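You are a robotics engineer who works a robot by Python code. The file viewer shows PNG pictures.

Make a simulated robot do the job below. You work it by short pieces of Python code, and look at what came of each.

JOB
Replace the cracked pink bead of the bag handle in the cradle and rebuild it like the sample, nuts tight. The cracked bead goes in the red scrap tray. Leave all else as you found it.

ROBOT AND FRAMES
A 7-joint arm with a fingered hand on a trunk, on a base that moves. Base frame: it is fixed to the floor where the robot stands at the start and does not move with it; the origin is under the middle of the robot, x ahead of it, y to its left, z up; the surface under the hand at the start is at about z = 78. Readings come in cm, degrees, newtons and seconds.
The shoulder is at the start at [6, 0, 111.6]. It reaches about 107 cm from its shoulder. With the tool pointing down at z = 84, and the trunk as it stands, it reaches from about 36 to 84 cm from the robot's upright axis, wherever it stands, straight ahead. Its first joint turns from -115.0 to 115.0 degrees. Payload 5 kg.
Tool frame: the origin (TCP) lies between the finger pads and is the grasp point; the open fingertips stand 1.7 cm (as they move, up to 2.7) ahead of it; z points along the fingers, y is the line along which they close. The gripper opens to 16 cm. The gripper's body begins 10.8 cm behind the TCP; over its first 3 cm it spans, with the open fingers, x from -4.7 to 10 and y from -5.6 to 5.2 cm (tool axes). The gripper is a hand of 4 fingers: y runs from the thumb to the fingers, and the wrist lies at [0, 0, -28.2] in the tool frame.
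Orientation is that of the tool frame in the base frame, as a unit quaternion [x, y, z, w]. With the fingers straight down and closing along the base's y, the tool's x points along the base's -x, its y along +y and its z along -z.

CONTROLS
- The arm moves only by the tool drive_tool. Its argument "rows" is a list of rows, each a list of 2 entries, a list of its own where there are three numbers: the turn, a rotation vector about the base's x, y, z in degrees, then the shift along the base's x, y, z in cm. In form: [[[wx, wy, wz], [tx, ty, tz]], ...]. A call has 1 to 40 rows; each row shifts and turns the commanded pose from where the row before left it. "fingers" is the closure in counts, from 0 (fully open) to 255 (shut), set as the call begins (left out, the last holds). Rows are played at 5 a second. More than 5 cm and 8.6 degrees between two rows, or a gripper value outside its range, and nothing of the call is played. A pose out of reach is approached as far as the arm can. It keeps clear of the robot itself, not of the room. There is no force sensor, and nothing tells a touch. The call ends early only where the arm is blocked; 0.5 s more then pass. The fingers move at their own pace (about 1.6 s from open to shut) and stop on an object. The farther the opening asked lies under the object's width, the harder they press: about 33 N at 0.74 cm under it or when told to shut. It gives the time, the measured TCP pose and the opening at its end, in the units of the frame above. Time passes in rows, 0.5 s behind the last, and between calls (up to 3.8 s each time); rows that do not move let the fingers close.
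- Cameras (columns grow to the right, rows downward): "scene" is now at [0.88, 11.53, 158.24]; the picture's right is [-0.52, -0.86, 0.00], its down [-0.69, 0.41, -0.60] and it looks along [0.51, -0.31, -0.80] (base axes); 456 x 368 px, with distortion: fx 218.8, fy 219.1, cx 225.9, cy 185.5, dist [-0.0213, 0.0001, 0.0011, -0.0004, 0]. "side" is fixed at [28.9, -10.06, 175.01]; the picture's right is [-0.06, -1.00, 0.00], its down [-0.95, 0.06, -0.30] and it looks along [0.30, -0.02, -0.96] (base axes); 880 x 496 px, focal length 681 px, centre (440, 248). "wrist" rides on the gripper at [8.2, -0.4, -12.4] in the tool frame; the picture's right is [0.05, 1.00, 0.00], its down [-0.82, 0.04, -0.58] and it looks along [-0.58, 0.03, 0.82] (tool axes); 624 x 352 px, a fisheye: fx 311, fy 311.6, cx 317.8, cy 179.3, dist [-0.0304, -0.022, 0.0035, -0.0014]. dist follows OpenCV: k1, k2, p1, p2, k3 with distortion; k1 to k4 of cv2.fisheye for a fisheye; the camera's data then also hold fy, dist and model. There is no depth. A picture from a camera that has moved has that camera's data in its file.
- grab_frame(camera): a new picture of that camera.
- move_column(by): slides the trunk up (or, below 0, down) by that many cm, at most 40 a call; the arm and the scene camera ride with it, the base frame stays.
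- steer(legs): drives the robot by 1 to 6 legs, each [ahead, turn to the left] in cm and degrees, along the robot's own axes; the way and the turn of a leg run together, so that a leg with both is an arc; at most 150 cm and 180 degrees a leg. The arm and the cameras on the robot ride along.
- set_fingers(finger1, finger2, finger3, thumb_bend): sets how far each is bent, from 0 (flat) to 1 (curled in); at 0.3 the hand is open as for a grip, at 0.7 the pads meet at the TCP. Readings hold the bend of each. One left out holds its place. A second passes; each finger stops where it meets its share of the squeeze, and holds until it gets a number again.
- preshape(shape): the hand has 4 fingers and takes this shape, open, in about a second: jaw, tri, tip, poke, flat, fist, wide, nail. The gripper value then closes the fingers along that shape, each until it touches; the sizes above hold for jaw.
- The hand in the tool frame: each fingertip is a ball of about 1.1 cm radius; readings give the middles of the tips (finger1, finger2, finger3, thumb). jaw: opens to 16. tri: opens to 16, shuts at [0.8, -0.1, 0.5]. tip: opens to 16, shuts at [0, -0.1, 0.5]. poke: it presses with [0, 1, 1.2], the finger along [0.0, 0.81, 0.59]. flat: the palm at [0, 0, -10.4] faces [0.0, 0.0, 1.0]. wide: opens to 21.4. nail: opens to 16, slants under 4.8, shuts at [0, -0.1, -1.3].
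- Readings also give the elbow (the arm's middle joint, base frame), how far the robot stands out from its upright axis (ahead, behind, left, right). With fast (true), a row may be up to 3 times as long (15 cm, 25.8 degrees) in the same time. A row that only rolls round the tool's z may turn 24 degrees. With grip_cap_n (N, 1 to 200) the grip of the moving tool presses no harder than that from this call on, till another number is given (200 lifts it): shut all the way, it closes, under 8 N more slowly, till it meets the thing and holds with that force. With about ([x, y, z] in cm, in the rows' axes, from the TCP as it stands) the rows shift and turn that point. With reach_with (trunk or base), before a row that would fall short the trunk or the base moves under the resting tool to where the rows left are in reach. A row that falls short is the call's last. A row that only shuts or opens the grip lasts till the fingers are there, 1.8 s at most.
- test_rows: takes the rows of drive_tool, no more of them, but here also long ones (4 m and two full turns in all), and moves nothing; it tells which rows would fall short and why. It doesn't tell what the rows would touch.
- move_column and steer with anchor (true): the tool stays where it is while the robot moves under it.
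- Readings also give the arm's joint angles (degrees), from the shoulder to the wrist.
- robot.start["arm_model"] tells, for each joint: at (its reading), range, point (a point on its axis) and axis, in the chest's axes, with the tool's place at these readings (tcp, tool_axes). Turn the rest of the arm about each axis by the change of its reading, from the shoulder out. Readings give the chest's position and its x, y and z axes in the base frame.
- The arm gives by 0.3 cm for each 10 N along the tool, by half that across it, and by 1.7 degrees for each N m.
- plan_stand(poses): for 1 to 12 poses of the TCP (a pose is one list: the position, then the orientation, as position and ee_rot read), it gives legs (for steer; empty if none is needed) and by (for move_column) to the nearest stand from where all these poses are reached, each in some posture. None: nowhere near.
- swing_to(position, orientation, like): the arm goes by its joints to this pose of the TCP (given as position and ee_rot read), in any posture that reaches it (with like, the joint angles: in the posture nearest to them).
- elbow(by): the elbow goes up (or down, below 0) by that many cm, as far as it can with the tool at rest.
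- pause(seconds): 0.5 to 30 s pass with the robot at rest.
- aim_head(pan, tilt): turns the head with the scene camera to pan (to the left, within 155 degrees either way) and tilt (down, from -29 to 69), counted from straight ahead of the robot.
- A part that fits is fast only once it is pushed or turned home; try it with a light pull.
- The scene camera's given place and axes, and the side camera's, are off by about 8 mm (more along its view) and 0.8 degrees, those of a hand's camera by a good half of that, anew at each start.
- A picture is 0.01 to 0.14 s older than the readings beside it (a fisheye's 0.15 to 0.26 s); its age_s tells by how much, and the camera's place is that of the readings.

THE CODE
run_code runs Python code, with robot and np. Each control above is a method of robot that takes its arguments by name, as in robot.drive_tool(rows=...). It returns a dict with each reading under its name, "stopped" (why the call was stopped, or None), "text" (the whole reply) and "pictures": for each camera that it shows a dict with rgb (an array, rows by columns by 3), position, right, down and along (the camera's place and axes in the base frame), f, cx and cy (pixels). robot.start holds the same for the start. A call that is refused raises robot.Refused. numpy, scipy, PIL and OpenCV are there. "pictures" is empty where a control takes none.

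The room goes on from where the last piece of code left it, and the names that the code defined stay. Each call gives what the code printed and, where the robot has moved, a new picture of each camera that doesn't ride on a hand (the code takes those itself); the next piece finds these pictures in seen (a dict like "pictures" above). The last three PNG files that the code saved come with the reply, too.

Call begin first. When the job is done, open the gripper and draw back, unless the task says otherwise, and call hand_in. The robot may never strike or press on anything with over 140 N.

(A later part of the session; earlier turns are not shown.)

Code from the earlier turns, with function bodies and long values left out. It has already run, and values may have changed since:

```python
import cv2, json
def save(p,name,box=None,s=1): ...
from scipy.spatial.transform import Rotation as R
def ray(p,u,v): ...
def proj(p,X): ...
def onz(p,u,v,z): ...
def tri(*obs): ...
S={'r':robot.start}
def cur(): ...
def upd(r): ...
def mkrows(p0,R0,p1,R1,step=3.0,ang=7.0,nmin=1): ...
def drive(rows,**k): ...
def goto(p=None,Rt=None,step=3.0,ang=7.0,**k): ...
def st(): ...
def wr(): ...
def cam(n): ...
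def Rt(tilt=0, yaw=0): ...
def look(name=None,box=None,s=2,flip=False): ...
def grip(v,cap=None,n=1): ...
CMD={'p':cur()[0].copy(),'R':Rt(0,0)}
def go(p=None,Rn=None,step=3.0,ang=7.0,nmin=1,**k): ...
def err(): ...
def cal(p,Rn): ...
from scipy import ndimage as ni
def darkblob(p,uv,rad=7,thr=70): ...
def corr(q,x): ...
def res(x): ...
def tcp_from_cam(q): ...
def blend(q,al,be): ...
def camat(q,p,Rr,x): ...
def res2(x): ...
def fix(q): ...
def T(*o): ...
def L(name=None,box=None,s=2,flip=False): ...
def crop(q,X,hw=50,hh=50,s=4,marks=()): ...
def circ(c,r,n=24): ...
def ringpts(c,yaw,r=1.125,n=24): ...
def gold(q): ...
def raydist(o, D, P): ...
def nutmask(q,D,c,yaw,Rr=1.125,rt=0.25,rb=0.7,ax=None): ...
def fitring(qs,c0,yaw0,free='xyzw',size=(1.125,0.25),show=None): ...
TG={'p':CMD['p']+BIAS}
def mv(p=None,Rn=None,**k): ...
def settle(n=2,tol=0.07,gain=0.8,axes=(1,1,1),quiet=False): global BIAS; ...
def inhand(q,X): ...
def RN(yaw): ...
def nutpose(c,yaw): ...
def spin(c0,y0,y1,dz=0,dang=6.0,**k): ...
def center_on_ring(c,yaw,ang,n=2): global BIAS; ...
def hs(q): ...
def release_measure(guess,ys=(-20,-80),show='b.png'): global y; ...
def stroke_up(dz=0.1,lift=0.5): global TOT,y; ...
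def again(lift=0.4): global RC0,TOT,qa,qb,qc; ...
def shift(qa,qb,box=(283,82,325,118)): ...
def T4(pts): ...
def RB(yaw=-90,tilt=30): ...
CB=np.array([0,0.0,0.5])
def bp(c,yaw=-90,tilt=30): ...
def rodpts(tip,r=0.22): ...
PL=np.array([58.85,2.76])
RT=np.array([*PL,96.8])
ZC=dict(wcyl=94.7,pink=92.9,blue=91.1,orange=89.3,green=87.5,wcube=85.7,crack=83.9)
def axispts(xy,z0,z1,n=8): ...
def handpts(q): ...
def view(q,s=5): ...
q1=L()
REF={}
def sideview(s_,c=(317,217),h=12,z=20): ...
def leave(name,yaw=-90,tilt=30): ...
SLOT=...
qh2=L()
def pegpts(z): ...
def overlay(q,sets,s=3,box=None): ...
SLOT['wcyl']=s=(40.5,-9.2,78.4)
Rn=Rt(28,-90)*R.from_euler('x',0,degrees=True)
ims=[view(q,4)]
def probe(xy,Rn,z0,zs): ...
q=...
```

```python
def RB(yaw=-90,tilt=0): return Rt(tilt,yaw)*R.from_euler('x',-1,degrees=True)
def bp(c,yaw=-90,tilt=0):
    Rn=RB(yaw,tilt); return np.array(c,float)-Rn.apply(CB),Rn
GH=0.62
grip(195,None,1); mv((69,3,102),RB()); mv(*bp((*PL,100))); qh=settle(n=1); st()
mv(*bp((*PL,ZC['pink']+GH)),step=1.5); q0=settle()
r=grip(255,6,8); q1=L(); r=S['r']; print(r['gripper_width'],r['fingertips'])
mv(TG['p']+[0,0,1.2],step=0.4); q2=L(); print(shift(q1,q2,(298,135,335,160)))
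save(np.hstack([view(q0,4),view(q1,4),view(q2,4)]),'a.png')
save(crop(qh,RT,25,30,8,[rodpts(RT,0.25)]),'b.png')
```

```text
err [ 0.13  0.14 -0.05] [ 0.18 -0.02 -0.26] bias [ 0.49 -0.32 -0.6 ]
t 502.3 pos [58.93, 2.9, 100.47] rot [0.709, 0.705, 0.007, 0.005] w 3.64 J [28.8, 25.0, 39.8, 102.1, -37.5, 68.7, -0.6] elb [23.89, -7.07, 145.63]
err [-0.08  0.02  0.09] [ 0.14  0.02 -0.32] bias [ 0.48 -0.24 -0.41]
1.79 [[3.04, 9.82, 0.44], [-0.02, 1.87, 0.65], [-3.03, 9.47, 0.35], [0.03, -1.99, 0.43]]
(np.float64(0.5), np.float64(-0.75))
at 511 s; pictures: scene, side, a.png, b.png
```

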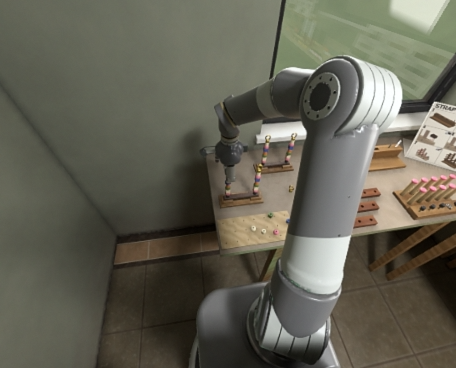

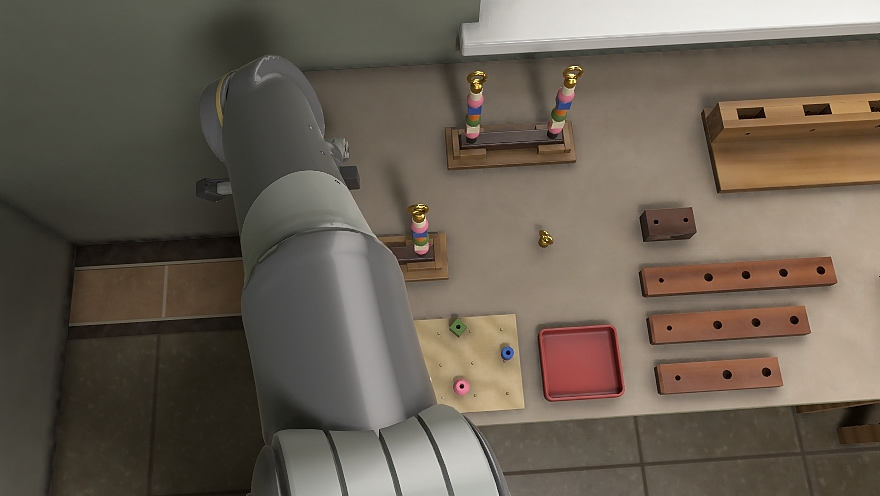

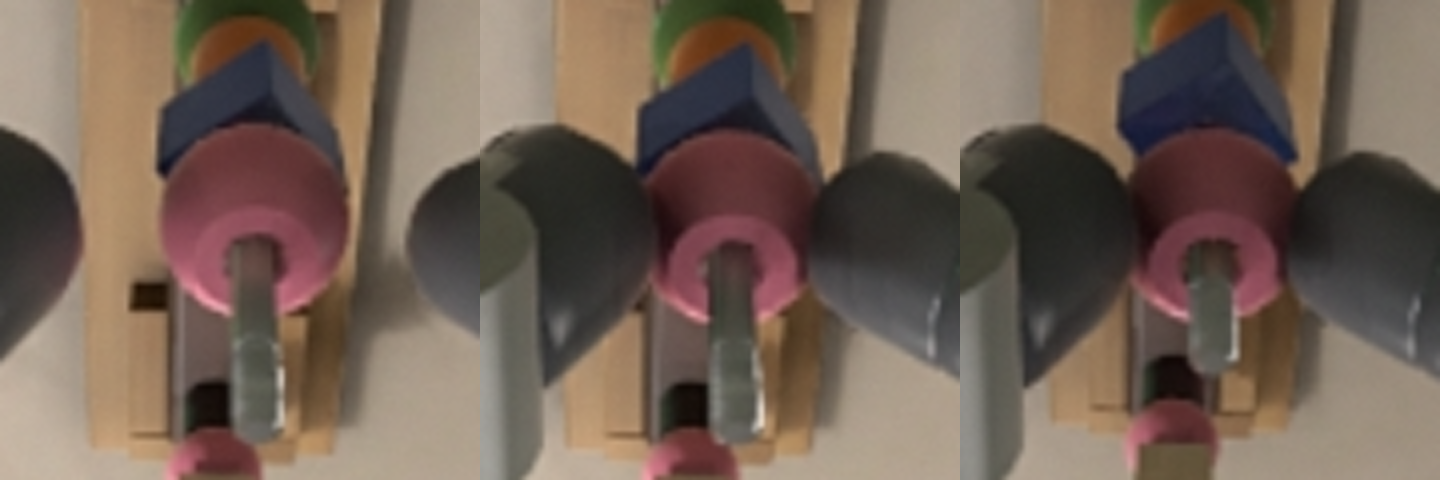

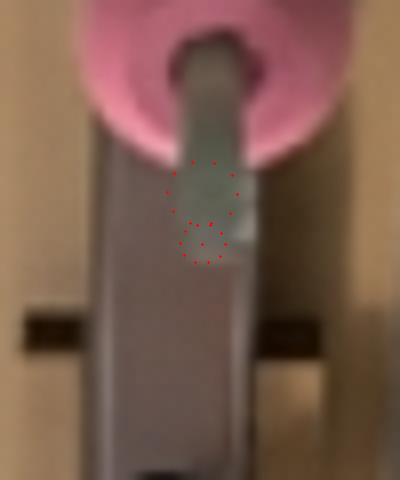

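```python
def leave(name,yaw=-90,tilt=0):
    out=[]
    for zb in (96.0,97.2,99.8):
        mv(*bp((*PL,zb+0.9+GH),yaw,tilt),step=0.8); q=L(); out.append(q); print(zb,q['p']-TG['p'])
    REF[name]=out
    save(np.hstack([view2(o) for o in out]),'b.png')
def view2(q,s=4): return cv2.resize(q['rgb'][75:205,260:370],None,fx=s,fy=s,interpolation=cv2.INTER_CUBIC)
def put(name,yaw=-90,tilt=0,opening=200,hover=0.5):
    s=SLOT[name]; h=s[2]+0.9+GH
    mv(*bp((s[0],s[1],h+4),yaw,tilt)); mv(*bp((s[0],s[1],h+hover),yaw,tilt),step=1); qh=settle(n=1); ims=[view2(qh,3)]
    for dz in (0.15,0.0,-0.12):
        mv(*bp((s[0],s[1],h+dz),yaw,tilt),step=0.3); q=L(); e=q['p']-TG['p']; print(dz,e,q['p'][2]-s[2],shift(qh,q,(303,140,331,175)))
        if e[2]>0.13 or q['p'][2]-s[2]<1.96: break
    ims.append(view2(q,3)); REF[name+'_put']=q
    grip(opening+10,None,2); ims.append(view2(L(),3)); grip(opening,None,1); q=L(); ims.append(view2(q,3)); REF[name+'_open']=q
    save(np.hstack(ims),'a.png')
leave('pink')
mv(*bp((40.5,2.76,102))); put('pink')
```

```text
96.0 [-0.02  0.07 -0.08]
97.2 [-0.    0.    0.06]
99.8 [-0.06  0.13 -0.04]
err [ 0.04  0.02 -0.03] [ 0.07 -0.02 -0.35] bias [ 0.48 -0.24 -0.41]
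0.15 [ 0.01 -0.02 -0.09] 2.0792129173273395 (np.float64(0.0), np.float64(0.0))
0.0 [ 0.   -0.03  0.03] 2.0496549503332773 (np.float64(-0.25), np.float64(0.375))
-0.12 [-0.01 -0.02  0.13] 2.030564141874578 (np.float64(0.0), np.float64(0.625))
at 527 s; pictures: scene, side, b.png, a.png
```

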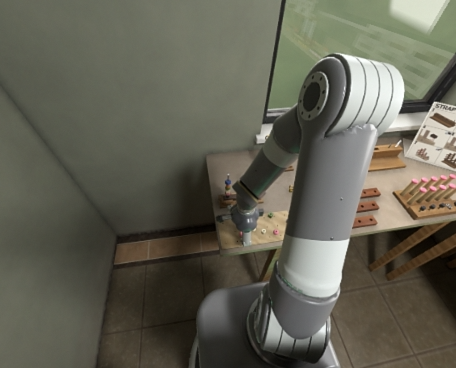

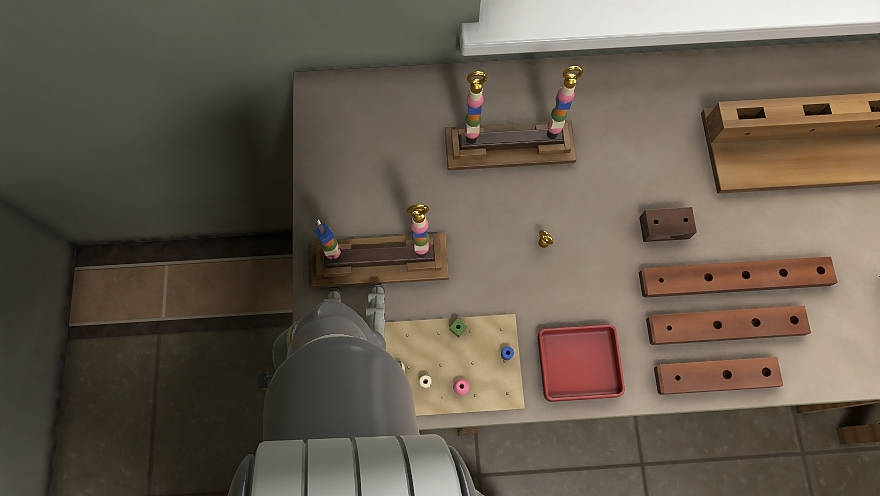

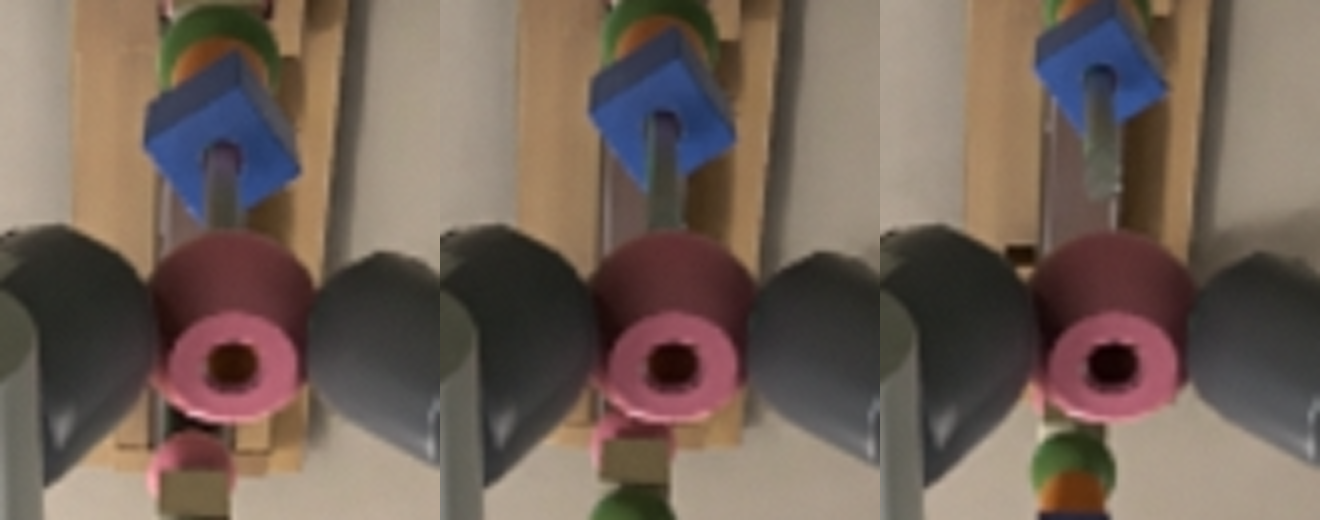

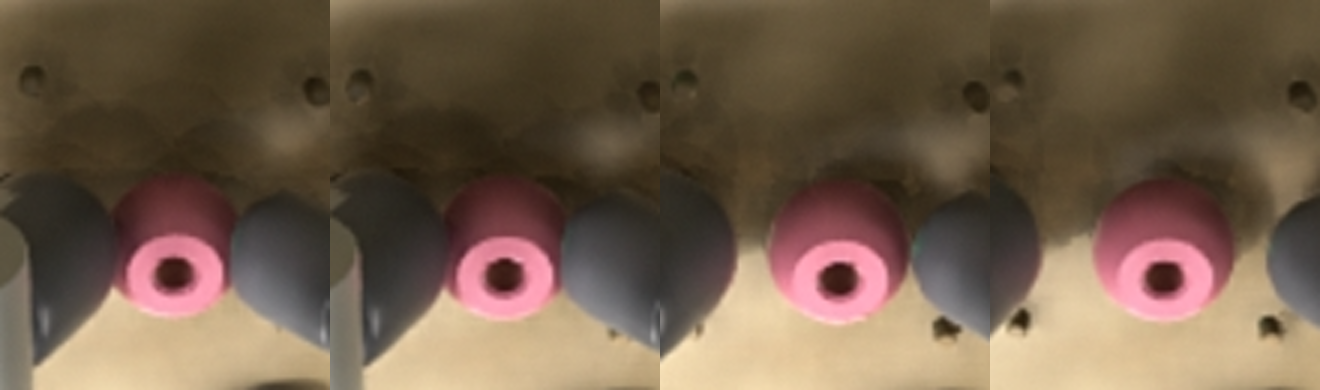

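```python
mv(TG['p']+[0,0,3],step=1)
q=REF['pink'][0]
C=[onz(q,260+u/4-0.375,75+v/4-0.375,92.0)[:2] for u,v in ((146,142),(240,85),(300,172))]
print(C,np.degrees(np.arctan2(*(C[1]-C[0])[::-1])),np.degrees(np.arctan2(*(C[2]-C[1])[::-1])),np.linalg.norm(C[1]-C[0]),np.linalg.norm(C[2]-C[1]),(C[0]+C[2])/2)
mv(*bp((40.5,2.76,102))); mv(*bp((*PL,100),-55)); qh=settle(n=1)
mv(*bp((*PL,95),-55)); q=L()
save(np.hstack([view2(qh,5),view2(q,5)]),'a.png')
```

```text
[array([57.74,  2.98]), array([59.11,  3.96]), array([60.1 ,  2.58])] 35.502028627044695 -54.272556480678396 1.6793041528025485 1.6997540143608532 [58.92  2.78]
err [ 0.08 -0.14 -0.08] [-0.12  0.15 -0.03] bias [ 0.38 -0.16 -0.4 ]
at 534 s; pictures: scene, side, a.png
```

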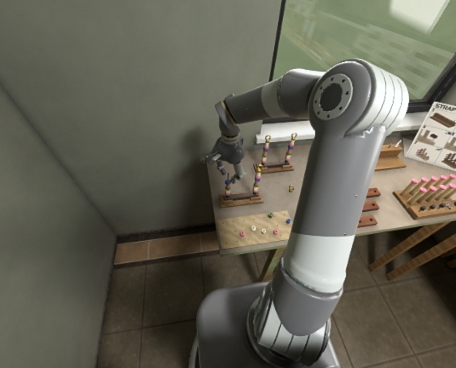

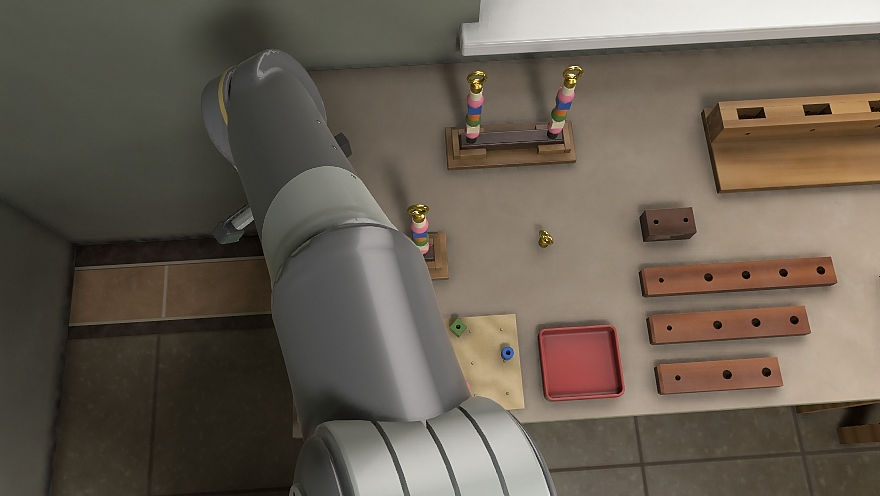

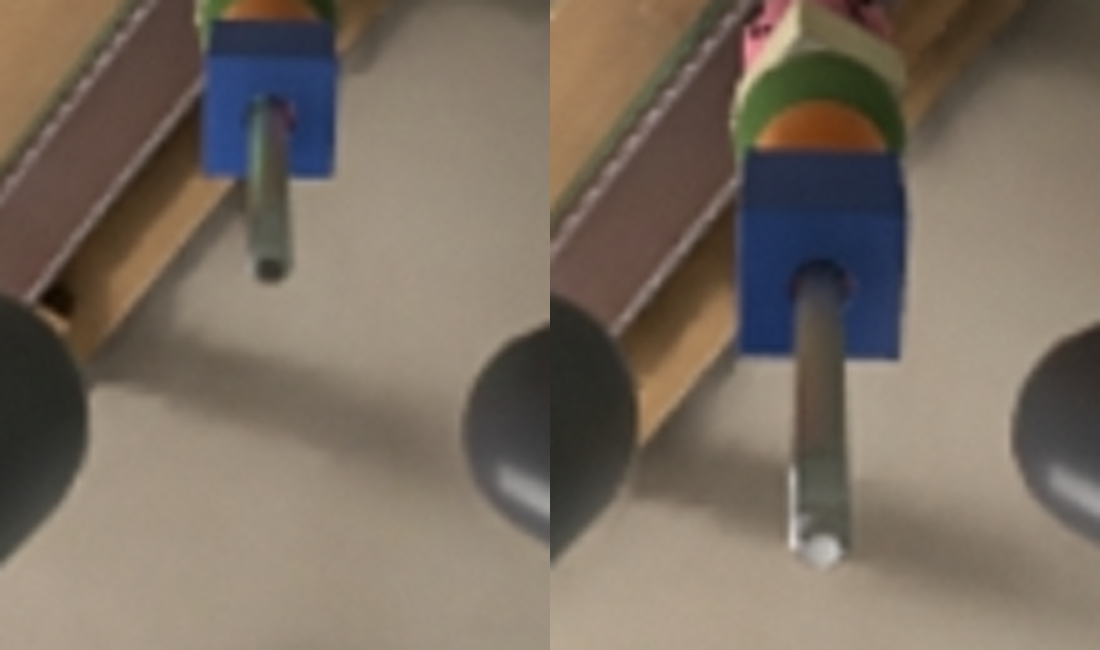

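```python
def v2(q,u,v,s): return (q,260+(u+0.5)/s-0.5,75+(v+0.5)/s-0.5)
TIPOBS=[v2(qh,269,268,5),v2(q,271,551,5)]
print(tri(*TIPOBS),[onz(*o,96.8) for o in TIPOBS])
PL=np.array([58.88,2.77]); RT=np.array([*PL,96.8])
def take(name,yaw=-90,tilt=0):
    mv(*bp((*PL,ZC[name]+GH),yaw,tilt),step=1.5); q0=settle()
    r=grip(255,6,8); q1=L(); r=S['r']; print(r['gripper_width'],r['fingertips'])
    mv(TG['p']+[0,0,1.2],step=0.4); q2=L(); sh=shift(q1,q2,(298,140,335,160)); print('slip',sh)
    save(np.hstack([view2(q0),view2(q1),view2(q2)]),'c.png'); REF[name+'_take']=(q0,q1,q2)
    return r['gripper_width']>1.0 and abs(sh[1])<2.5
if take('blue',-55):
    leave('blue',-55)
    mv(*bp((69,-3,102))); put('blue')
```

```text
(array([58.86,  2.69, 96.81]), [0.05, 0.05]) [array([58.82,  2.66, 96.8 ]), array([58.9 ,  2.72, 96.8 ])]
err [ 0.06 -0.07 -0.03] [-0.13  0.17  0.05] bias [ 0.44 -0.14 -0.41]
1.7 [[3.03, 10.32, 0.16], [0.02, 1.67, 0.5], [-3.04, 9.49, 0.46], [0.04, -2.08, 0.36]]
slip (np.float64(-0.125), np.float64(0.125))
96.0 [ 0.14 -0.01 -0.09]
97.2 [ 0.02 -0.01 -0.06]
99.8 [ 0.05 -0.1  -0.03]
err [-0.11 -0.06 -0.03] [-0.11 -0.16 -0.06] bias [ 0.59 -0.35 -0.44]
0.15 [-0.13  0.07  0.07] 2.236476472180712 (np.float64(0.0), np.float64(0.0))
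0.0 [-0.07  0.18  0.04] 2.055860771148076 (np.float64(0.0), np.float64(0.0))
-0.12 [-0.07  0.12  0.02] 1.923149233880551 (np.float64(0.0), np.float64(0.0))
at 560 s; pictures: scene, side, c.png, b.png, a.png
```

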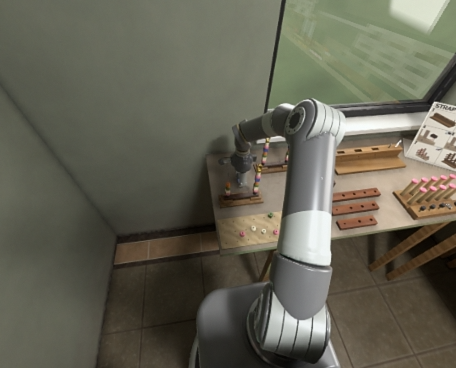

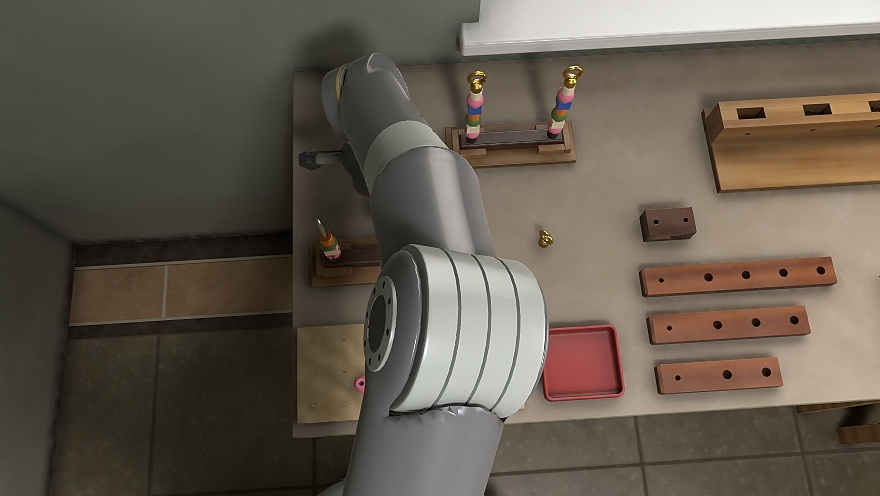

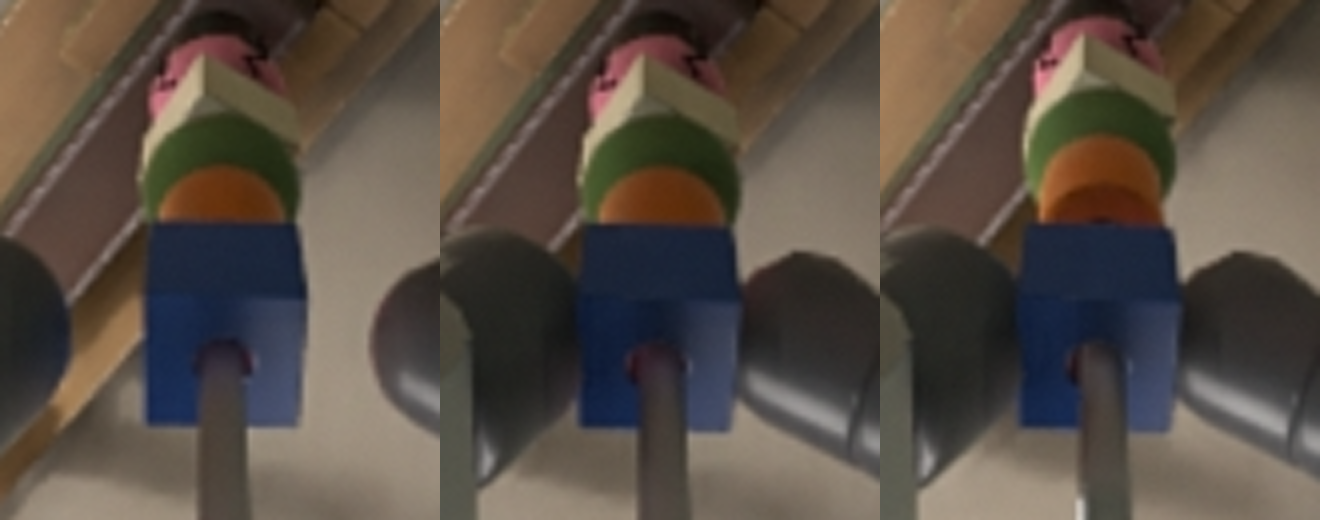

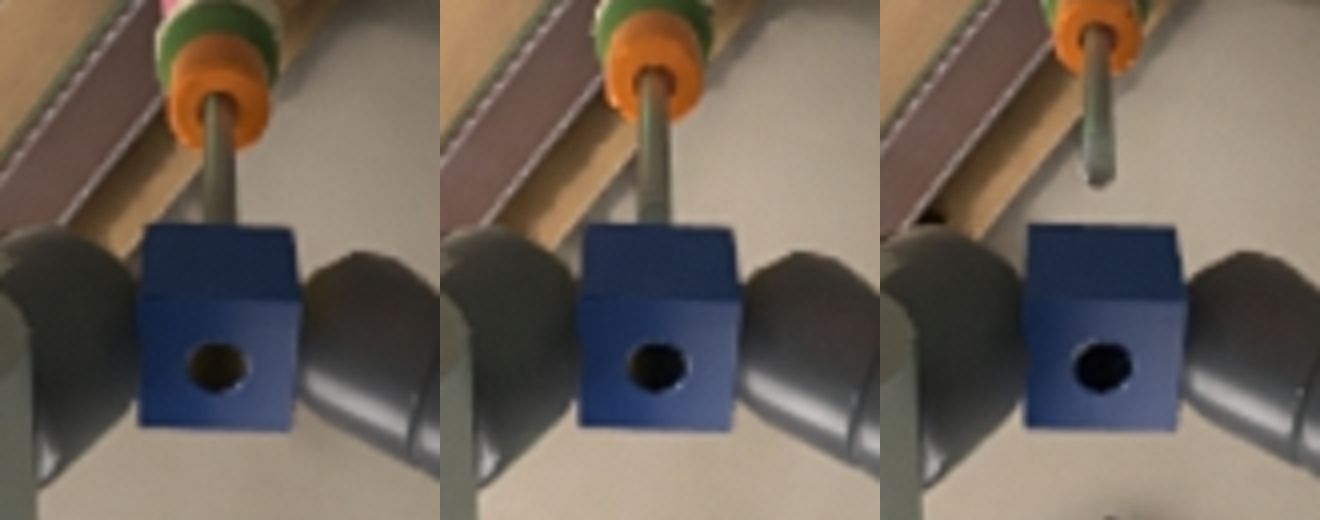

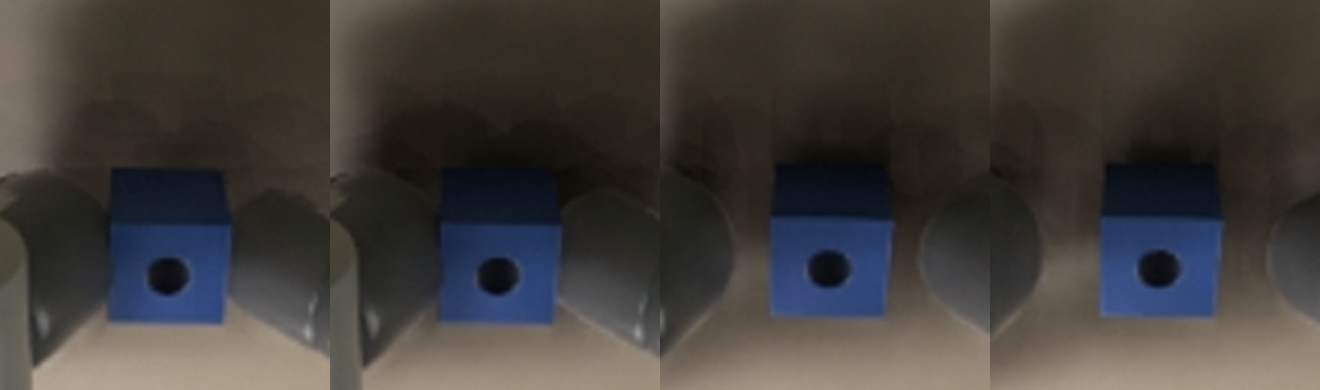

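```python
TIPOBS.append(v2(REF['blue'][2],1099-880,178,4))
mv(TG['p']+[0,0,3],step=1); mv(*bp((69,-3,101))); mv(*bp((*PL,100),-55))
if take('orange',-55):
    leave('orange',-55)
    mv(*bp((69,0,102))); put('orange')
```

```text
err [0.03 0.02 0.02] [-0.16 -0.18 -0.17] bias [ 0.56 -0.27 -0.41]
1.2 [[3.04, 9.92, 0.43], [0.01, 1.47, 0.59], [-3.01, 10.18, 0.25], [0.02, -1.9, 0.42]]
slip (np.float64(2.875), np.float64(4.0))
at 573 s; pictures: scene, side, c.png
```

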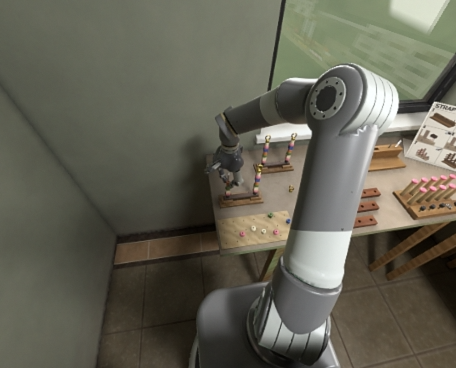

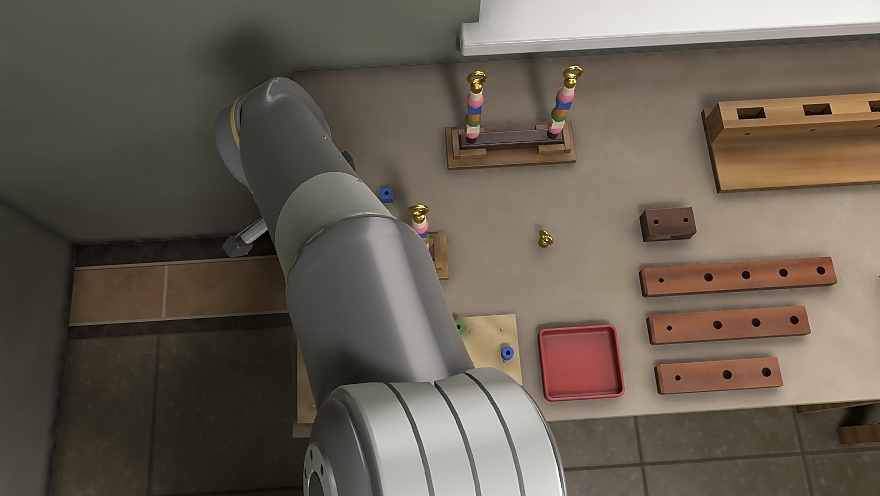

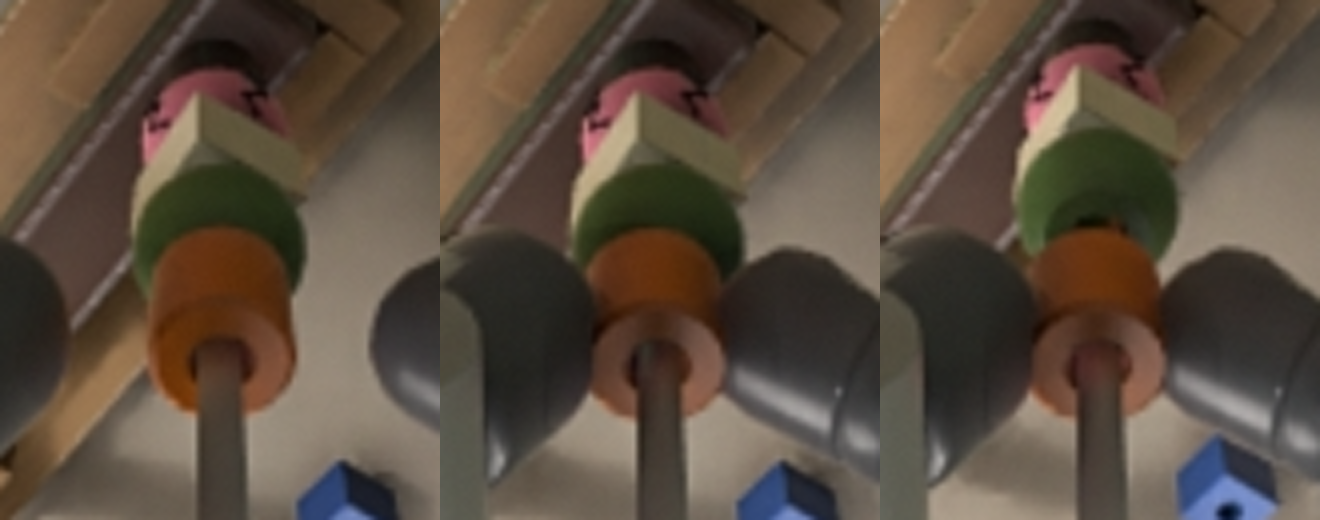

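```python
leave('orange',-55)
mv(*bp((69,0,102))); put('orange')
```

```text
96.0 [-0.13 -0.01  0.06]
97.2 [-0.02  0.   -0.  ]
99.8 [-0.14 -0.03 -0.02]
err [0.07 0.01 0.08] [-0.08 -0.21 -0.02] bias [ 0.53 -0.21 -0.46]
0.15 [-0.15 -0.07  0.02] 2.1926130650206943 (np.float64(0.0), np.float64(0.0))
0.0 [-0.   -0.03  0.14] 2.1637469939783216 (np.float64(0.0), np.float64(0.0))
at 590 s; pictures: scene, side, b.png, a.png
```

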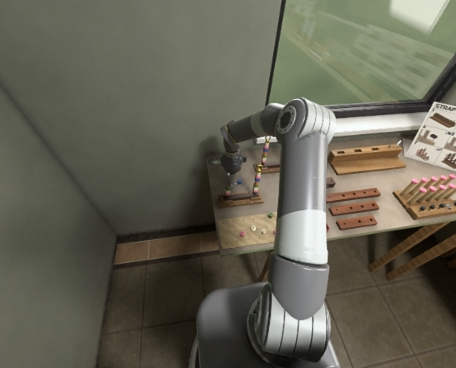

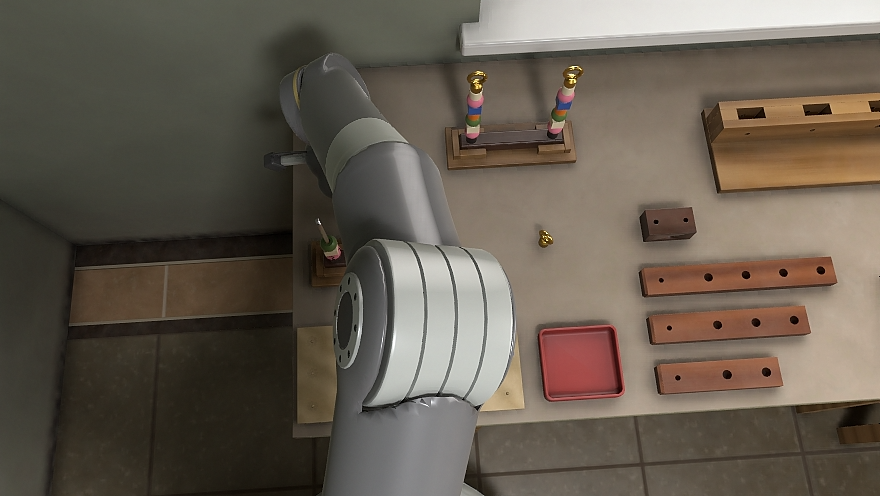

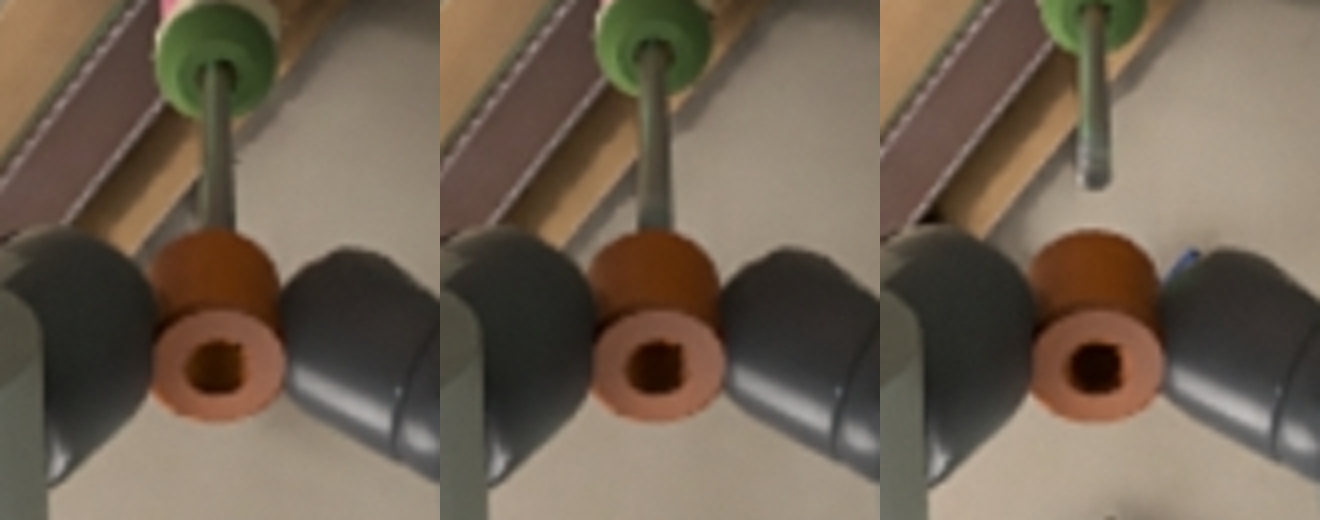

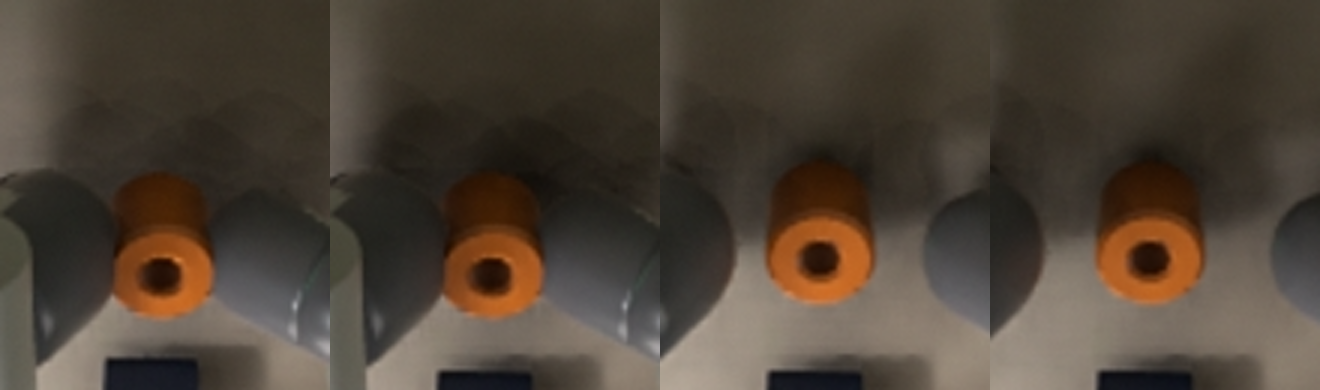

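```python
mv(TG['p']+[0,0,3],step=1); QS=[REF['orange_open'],L()]
mv(*bp((69,-3,84))); QS.append(L()); mv(*bp((69,3,84))); QS.append(L()); mv(*bp((71,0,86),-90,0)); QS.append(L()); mv(*bp((69,2,84),-90,25)); QS.append(L())
def hole(q,X,rad=6):
    uv=proj(q,X); im=q['rgb'].astype(float).max(2); u,v=int(round(uv[0])),int(round(uv[1])); h=rad+12
    if u<h or v<h or u>623-h or v>351-h: return None
    sub=im[v-h:v+h+1,u-h:u+h+1]; rp=0.32*311/np.linalg.norm(q['position']-X)
    resp=ni.gaussian_filter(sub,rp*1.3)-ni.gaussian_filter(sub,rp*0.55); c=resp[12:-12,12:-12]
    j,i=np.unravel_index(c.argmax(),c.shape); j+=12; i+=12
    jj,ii=np.mgrid[:sub.shape[0],:sub.shape[1]]; d=np.hypot(jj-j,ii-i)
    lo=np.percentile(sub[d<rp*0.6],50); hi=np.percentile(sub[(d>rp*1.25)&(d<rp*1.7)],40)
    if hi-lo<20: return None
    wgt=np.clip((hi-0.25*(hi-lo)-sub)/(0.5*(hi-lo)),0,1)*(d<rp*1.5); lab,_=ni.label(wgt>0)
    if lab[j,i]==0: return None
    cj,ci=ni.center_of_mass(wgt*(lab==lab[j,i])); return np.array([u-h+ci,v-h+cj])
def locate(qs,X):
    o=[(q,*b) for q in qs for b in [hole(q,np.array(X))] if b is not None]
    return tri(*o)
print(locate(QS,(69,-0.5,79.7))); print(locate([REF['blue_open']]+QS[1:],(69,-5,79.7)))
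save(np.hstack([crop(q,(69,-2.5,79.7),30,70,4) for q in QS[1:]]),'a.png')
for n in ('pink','blue','orange'):
    q=REF[n][2]; b=hole(q,q['p']+[0,0,-0.2]); o,d=ray(q,*b); o=inhand(q,o); d=q['R'].inv().apply(d); print(n,b,o+d*(0-o[0])/d[0])
```

```text
(array([68.88, -0.33, 79.88]), [0.08, 0.05, 0.04, 0.04, 0.03, 0.02])
(array([68.99, -5.23, 79.19]), [0.01, 0.01])
pink [317.43 166.1 ] [0.   0.1  0.05]
blue [315.18 166.32] [0.   0.   0.02]
orange [313.26 166.54] [ 0.   -0.08 -0.  ]
at 597 s; pictures: scene, side, a.png
```

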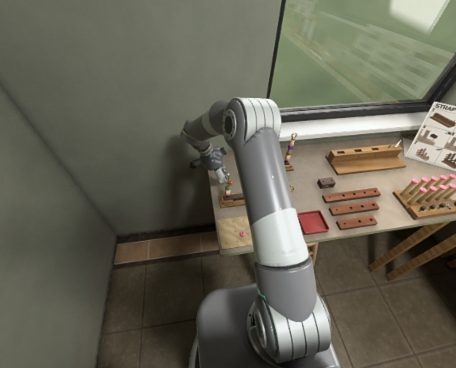

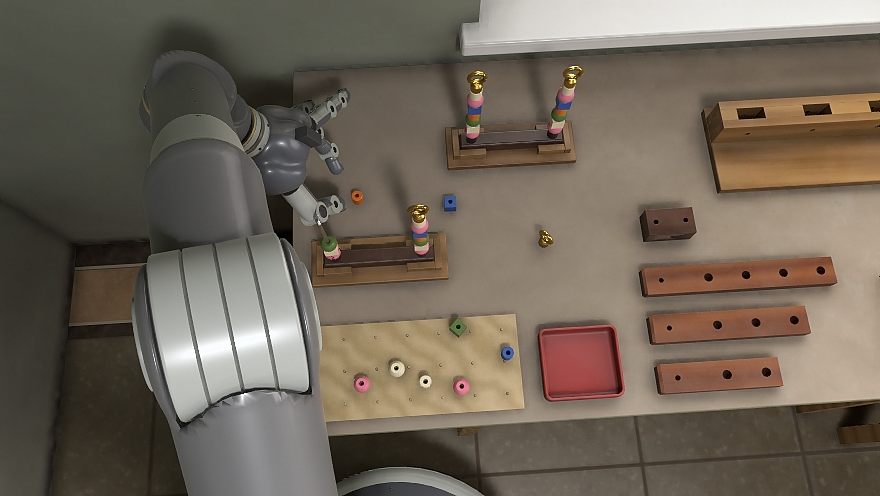

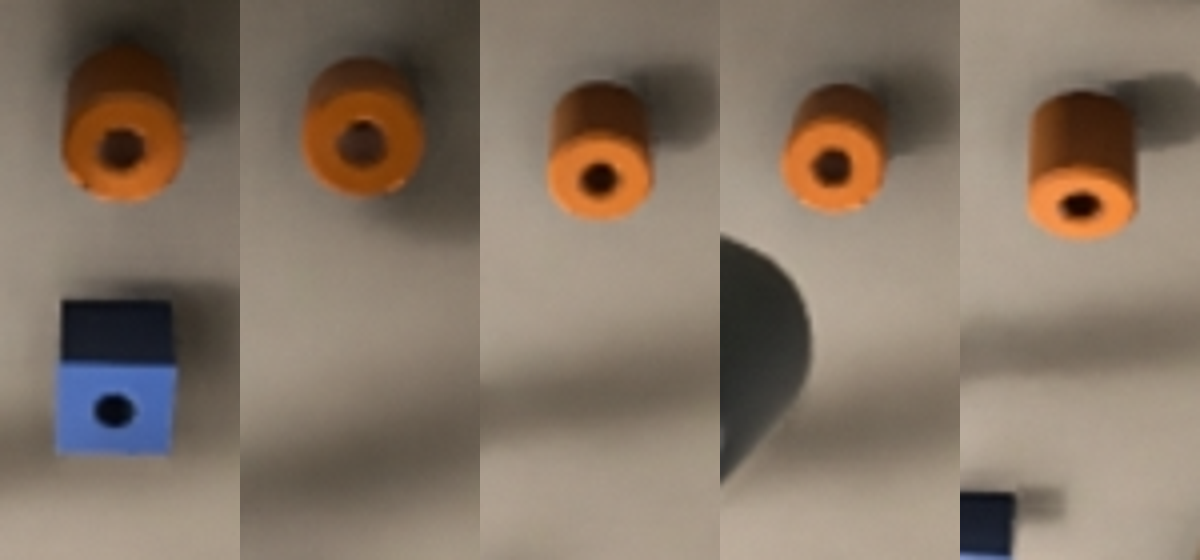

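```python
for q in QS: print(q['p'],q['R'].as_euler('xyz',degrees=True),q['tips'].round(1).tolist())
save(np.vstack([np.hstack([QS[i]['rgb'] for i in rw]) for rw in ((0,1),(2,3),(4,5))]),'a.png',None,1.2)
s_=cam('side'); save(s_,'b.png',(290,120,600,300),4)
```

```text
[68.99 -0.53 80.17] [178.82   0.1   89.96] [[3.0, 12.5, -1.6], [-0.0, 2.9, 0.6], [-3.1, 12.5, -1.5], [-0.0, -3.0, 0.3]]
[68.94 -0.4  83.25] [178.79  -0.02  90.  ] [[3.0, 12.5, -1.6], [-0.0, 2.9, 0.6], [-3.1, 12.5, -1.5], [-0.0, -3.0, 0.3]]
[68.86 -2.79 84.68] [178.82   0.08  89.99] [[3.0, 12.5, -1.6], [-0.0, 2.9, 0.6], [-3.1, 12.5, -1.5], [-0.0, -3.0, 0.3]]
[68.93  3.16 84.56] [178.8    0.1   89.99] [[3.0, 12.5, -1.6], [-0.0, 2.9, 0.6], [-3.1, 12.5, -1.5], [-0.0, -3.0, 0.3]]
[70.79  0.09 86.5 ] [178.82   0.05  89.97] [[3.0, 12.5, -1.6], [-0.0, 2.9, 0.6], [-3.1, 12.5, -1.5], [-0.0, -3.0, 0.3]]
[68.9   2.22 84.64] [179.17  25.11  90.11] [[3.0, 12.5, -1.6], [-0.0, 2.9, 0.6], [-3.1, 12.5, -1.5], [-0.0, -3.0, 0.3]]
at 597 s; pictures: a.png, b.png
```

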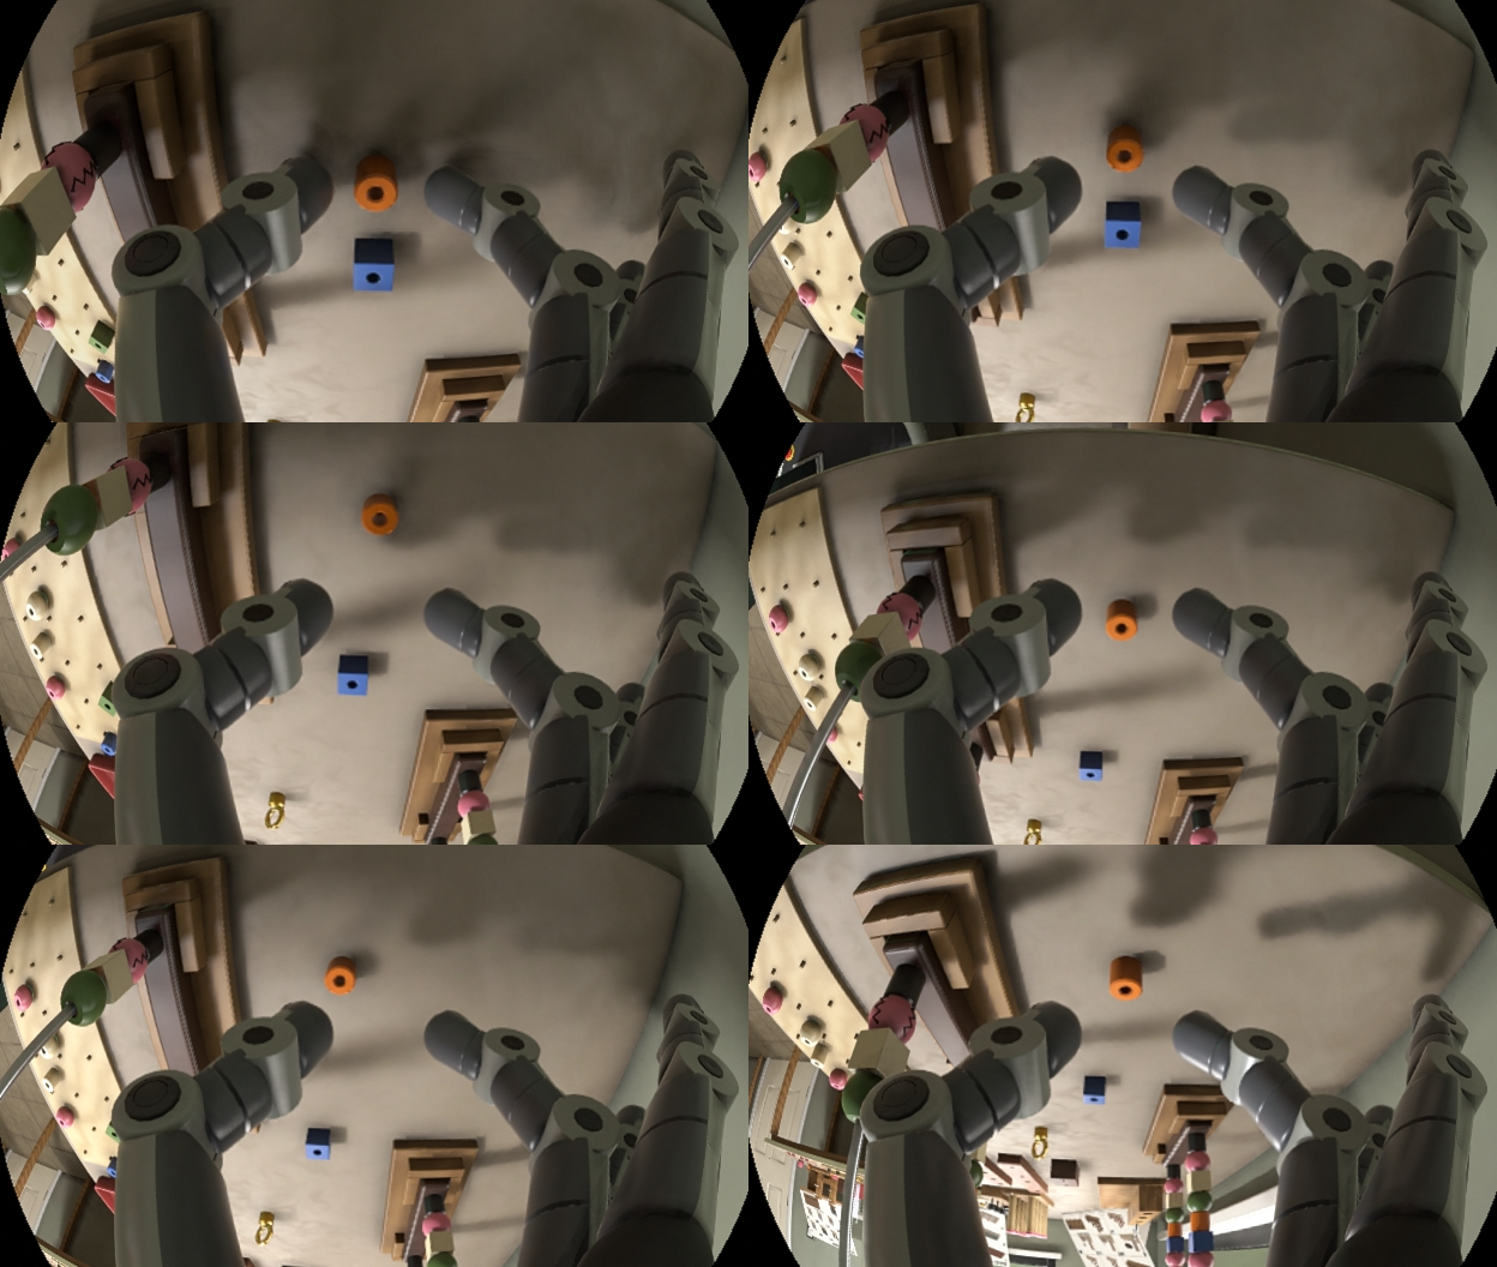

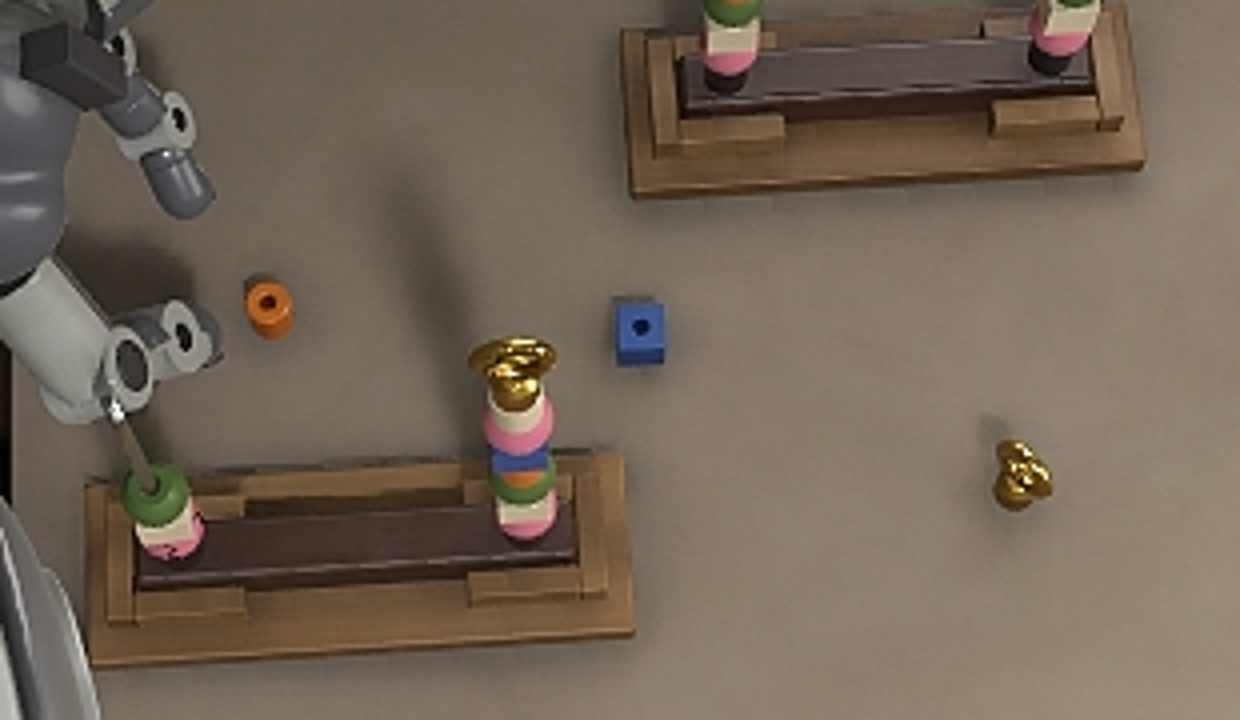

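```python
BL=locate(QS[2:],(67.5,-14,79.8)); print(BL)
mv(*bp((69,2,101),-90,10)); mv(*bp((*PL,100),-55))
ZC['green']+=0.08
ok=take('green',-55)
```

```text
(array([ 67.08, -15.51,  78.63]), [0.27, 0.29, 0.46])
err [0.   0.01 0.02] [0.03 0.03 0.07] bias [ 0.49 -0.34 -0.46]
1.56 [[3.0, 9.76, 0.38], [-0.03, 1.69, 0.57], [-2.96, 9.81, 0.37], [-0.01, -2.24, 0.41]]
slip (np.float64(-1.125), np.float64(1.375))
at 610 s; pictures: scene, side, c.png
```

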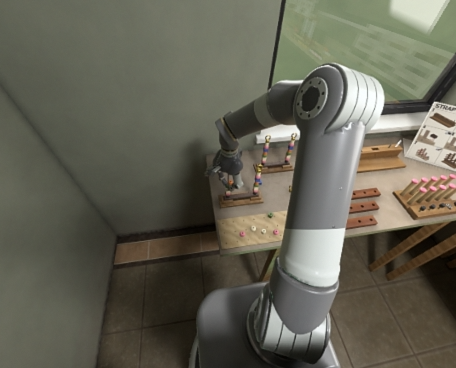

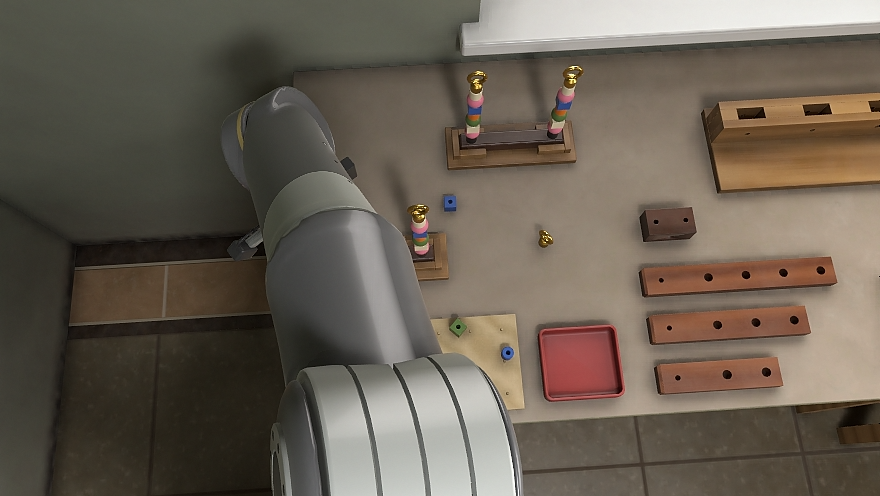

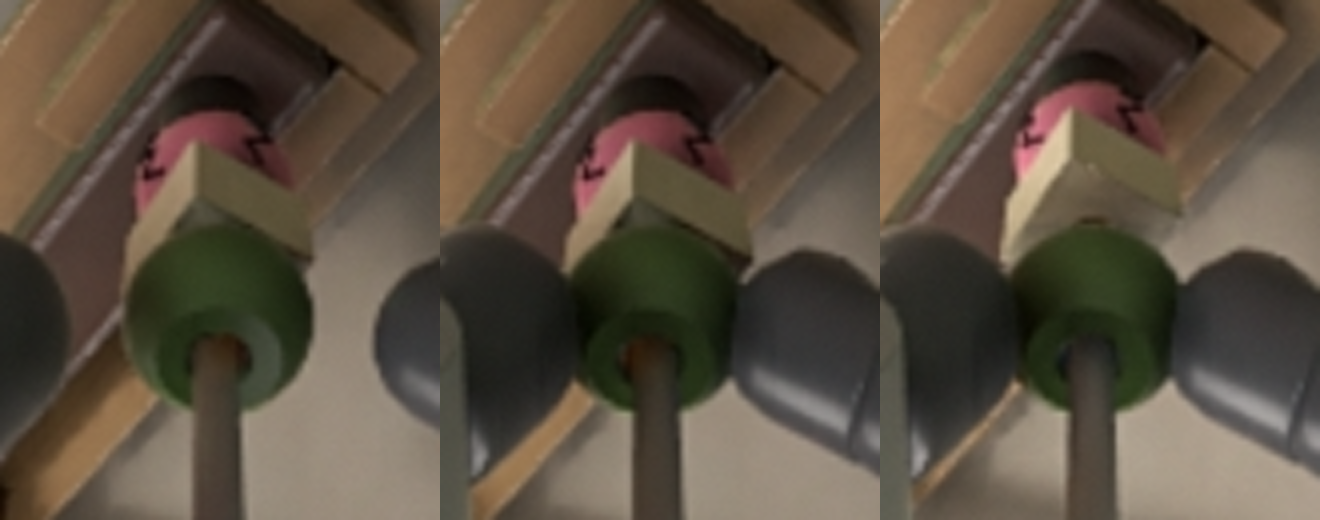

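```python
TIPOBS.append(v2(REF['orange'][2],1096-880,180,4))
leave('green',-55)
mv(*bp((40.5,4.37,102))); put('green')
```

```text
96.0 [-0.03  0.15  0.12]
97.2 [-0.08  0.18  0.12]
99.8 [0.07 0.01 0.01]
err [0.07 0.15 0.11] [-0.16  0.01  0.1 ] bias [ 0.51 -0.29 -0.4 ]
0.15 [-0.06  0.14  0.08] 2.2520380262835857 (np.float64(0.0), np.float64(0.0))
0.0 [-0.01  0.07  0.12] 2.1409675291963737 (np.float64(0.625), np.float64(0.125))
-0.12 [-0.04  0.07  0.23] 2.130710931121129 (np.float64(1.0), np.float64(0.25))
at 630 s; pictures: scene, side, b.png, a.png
```

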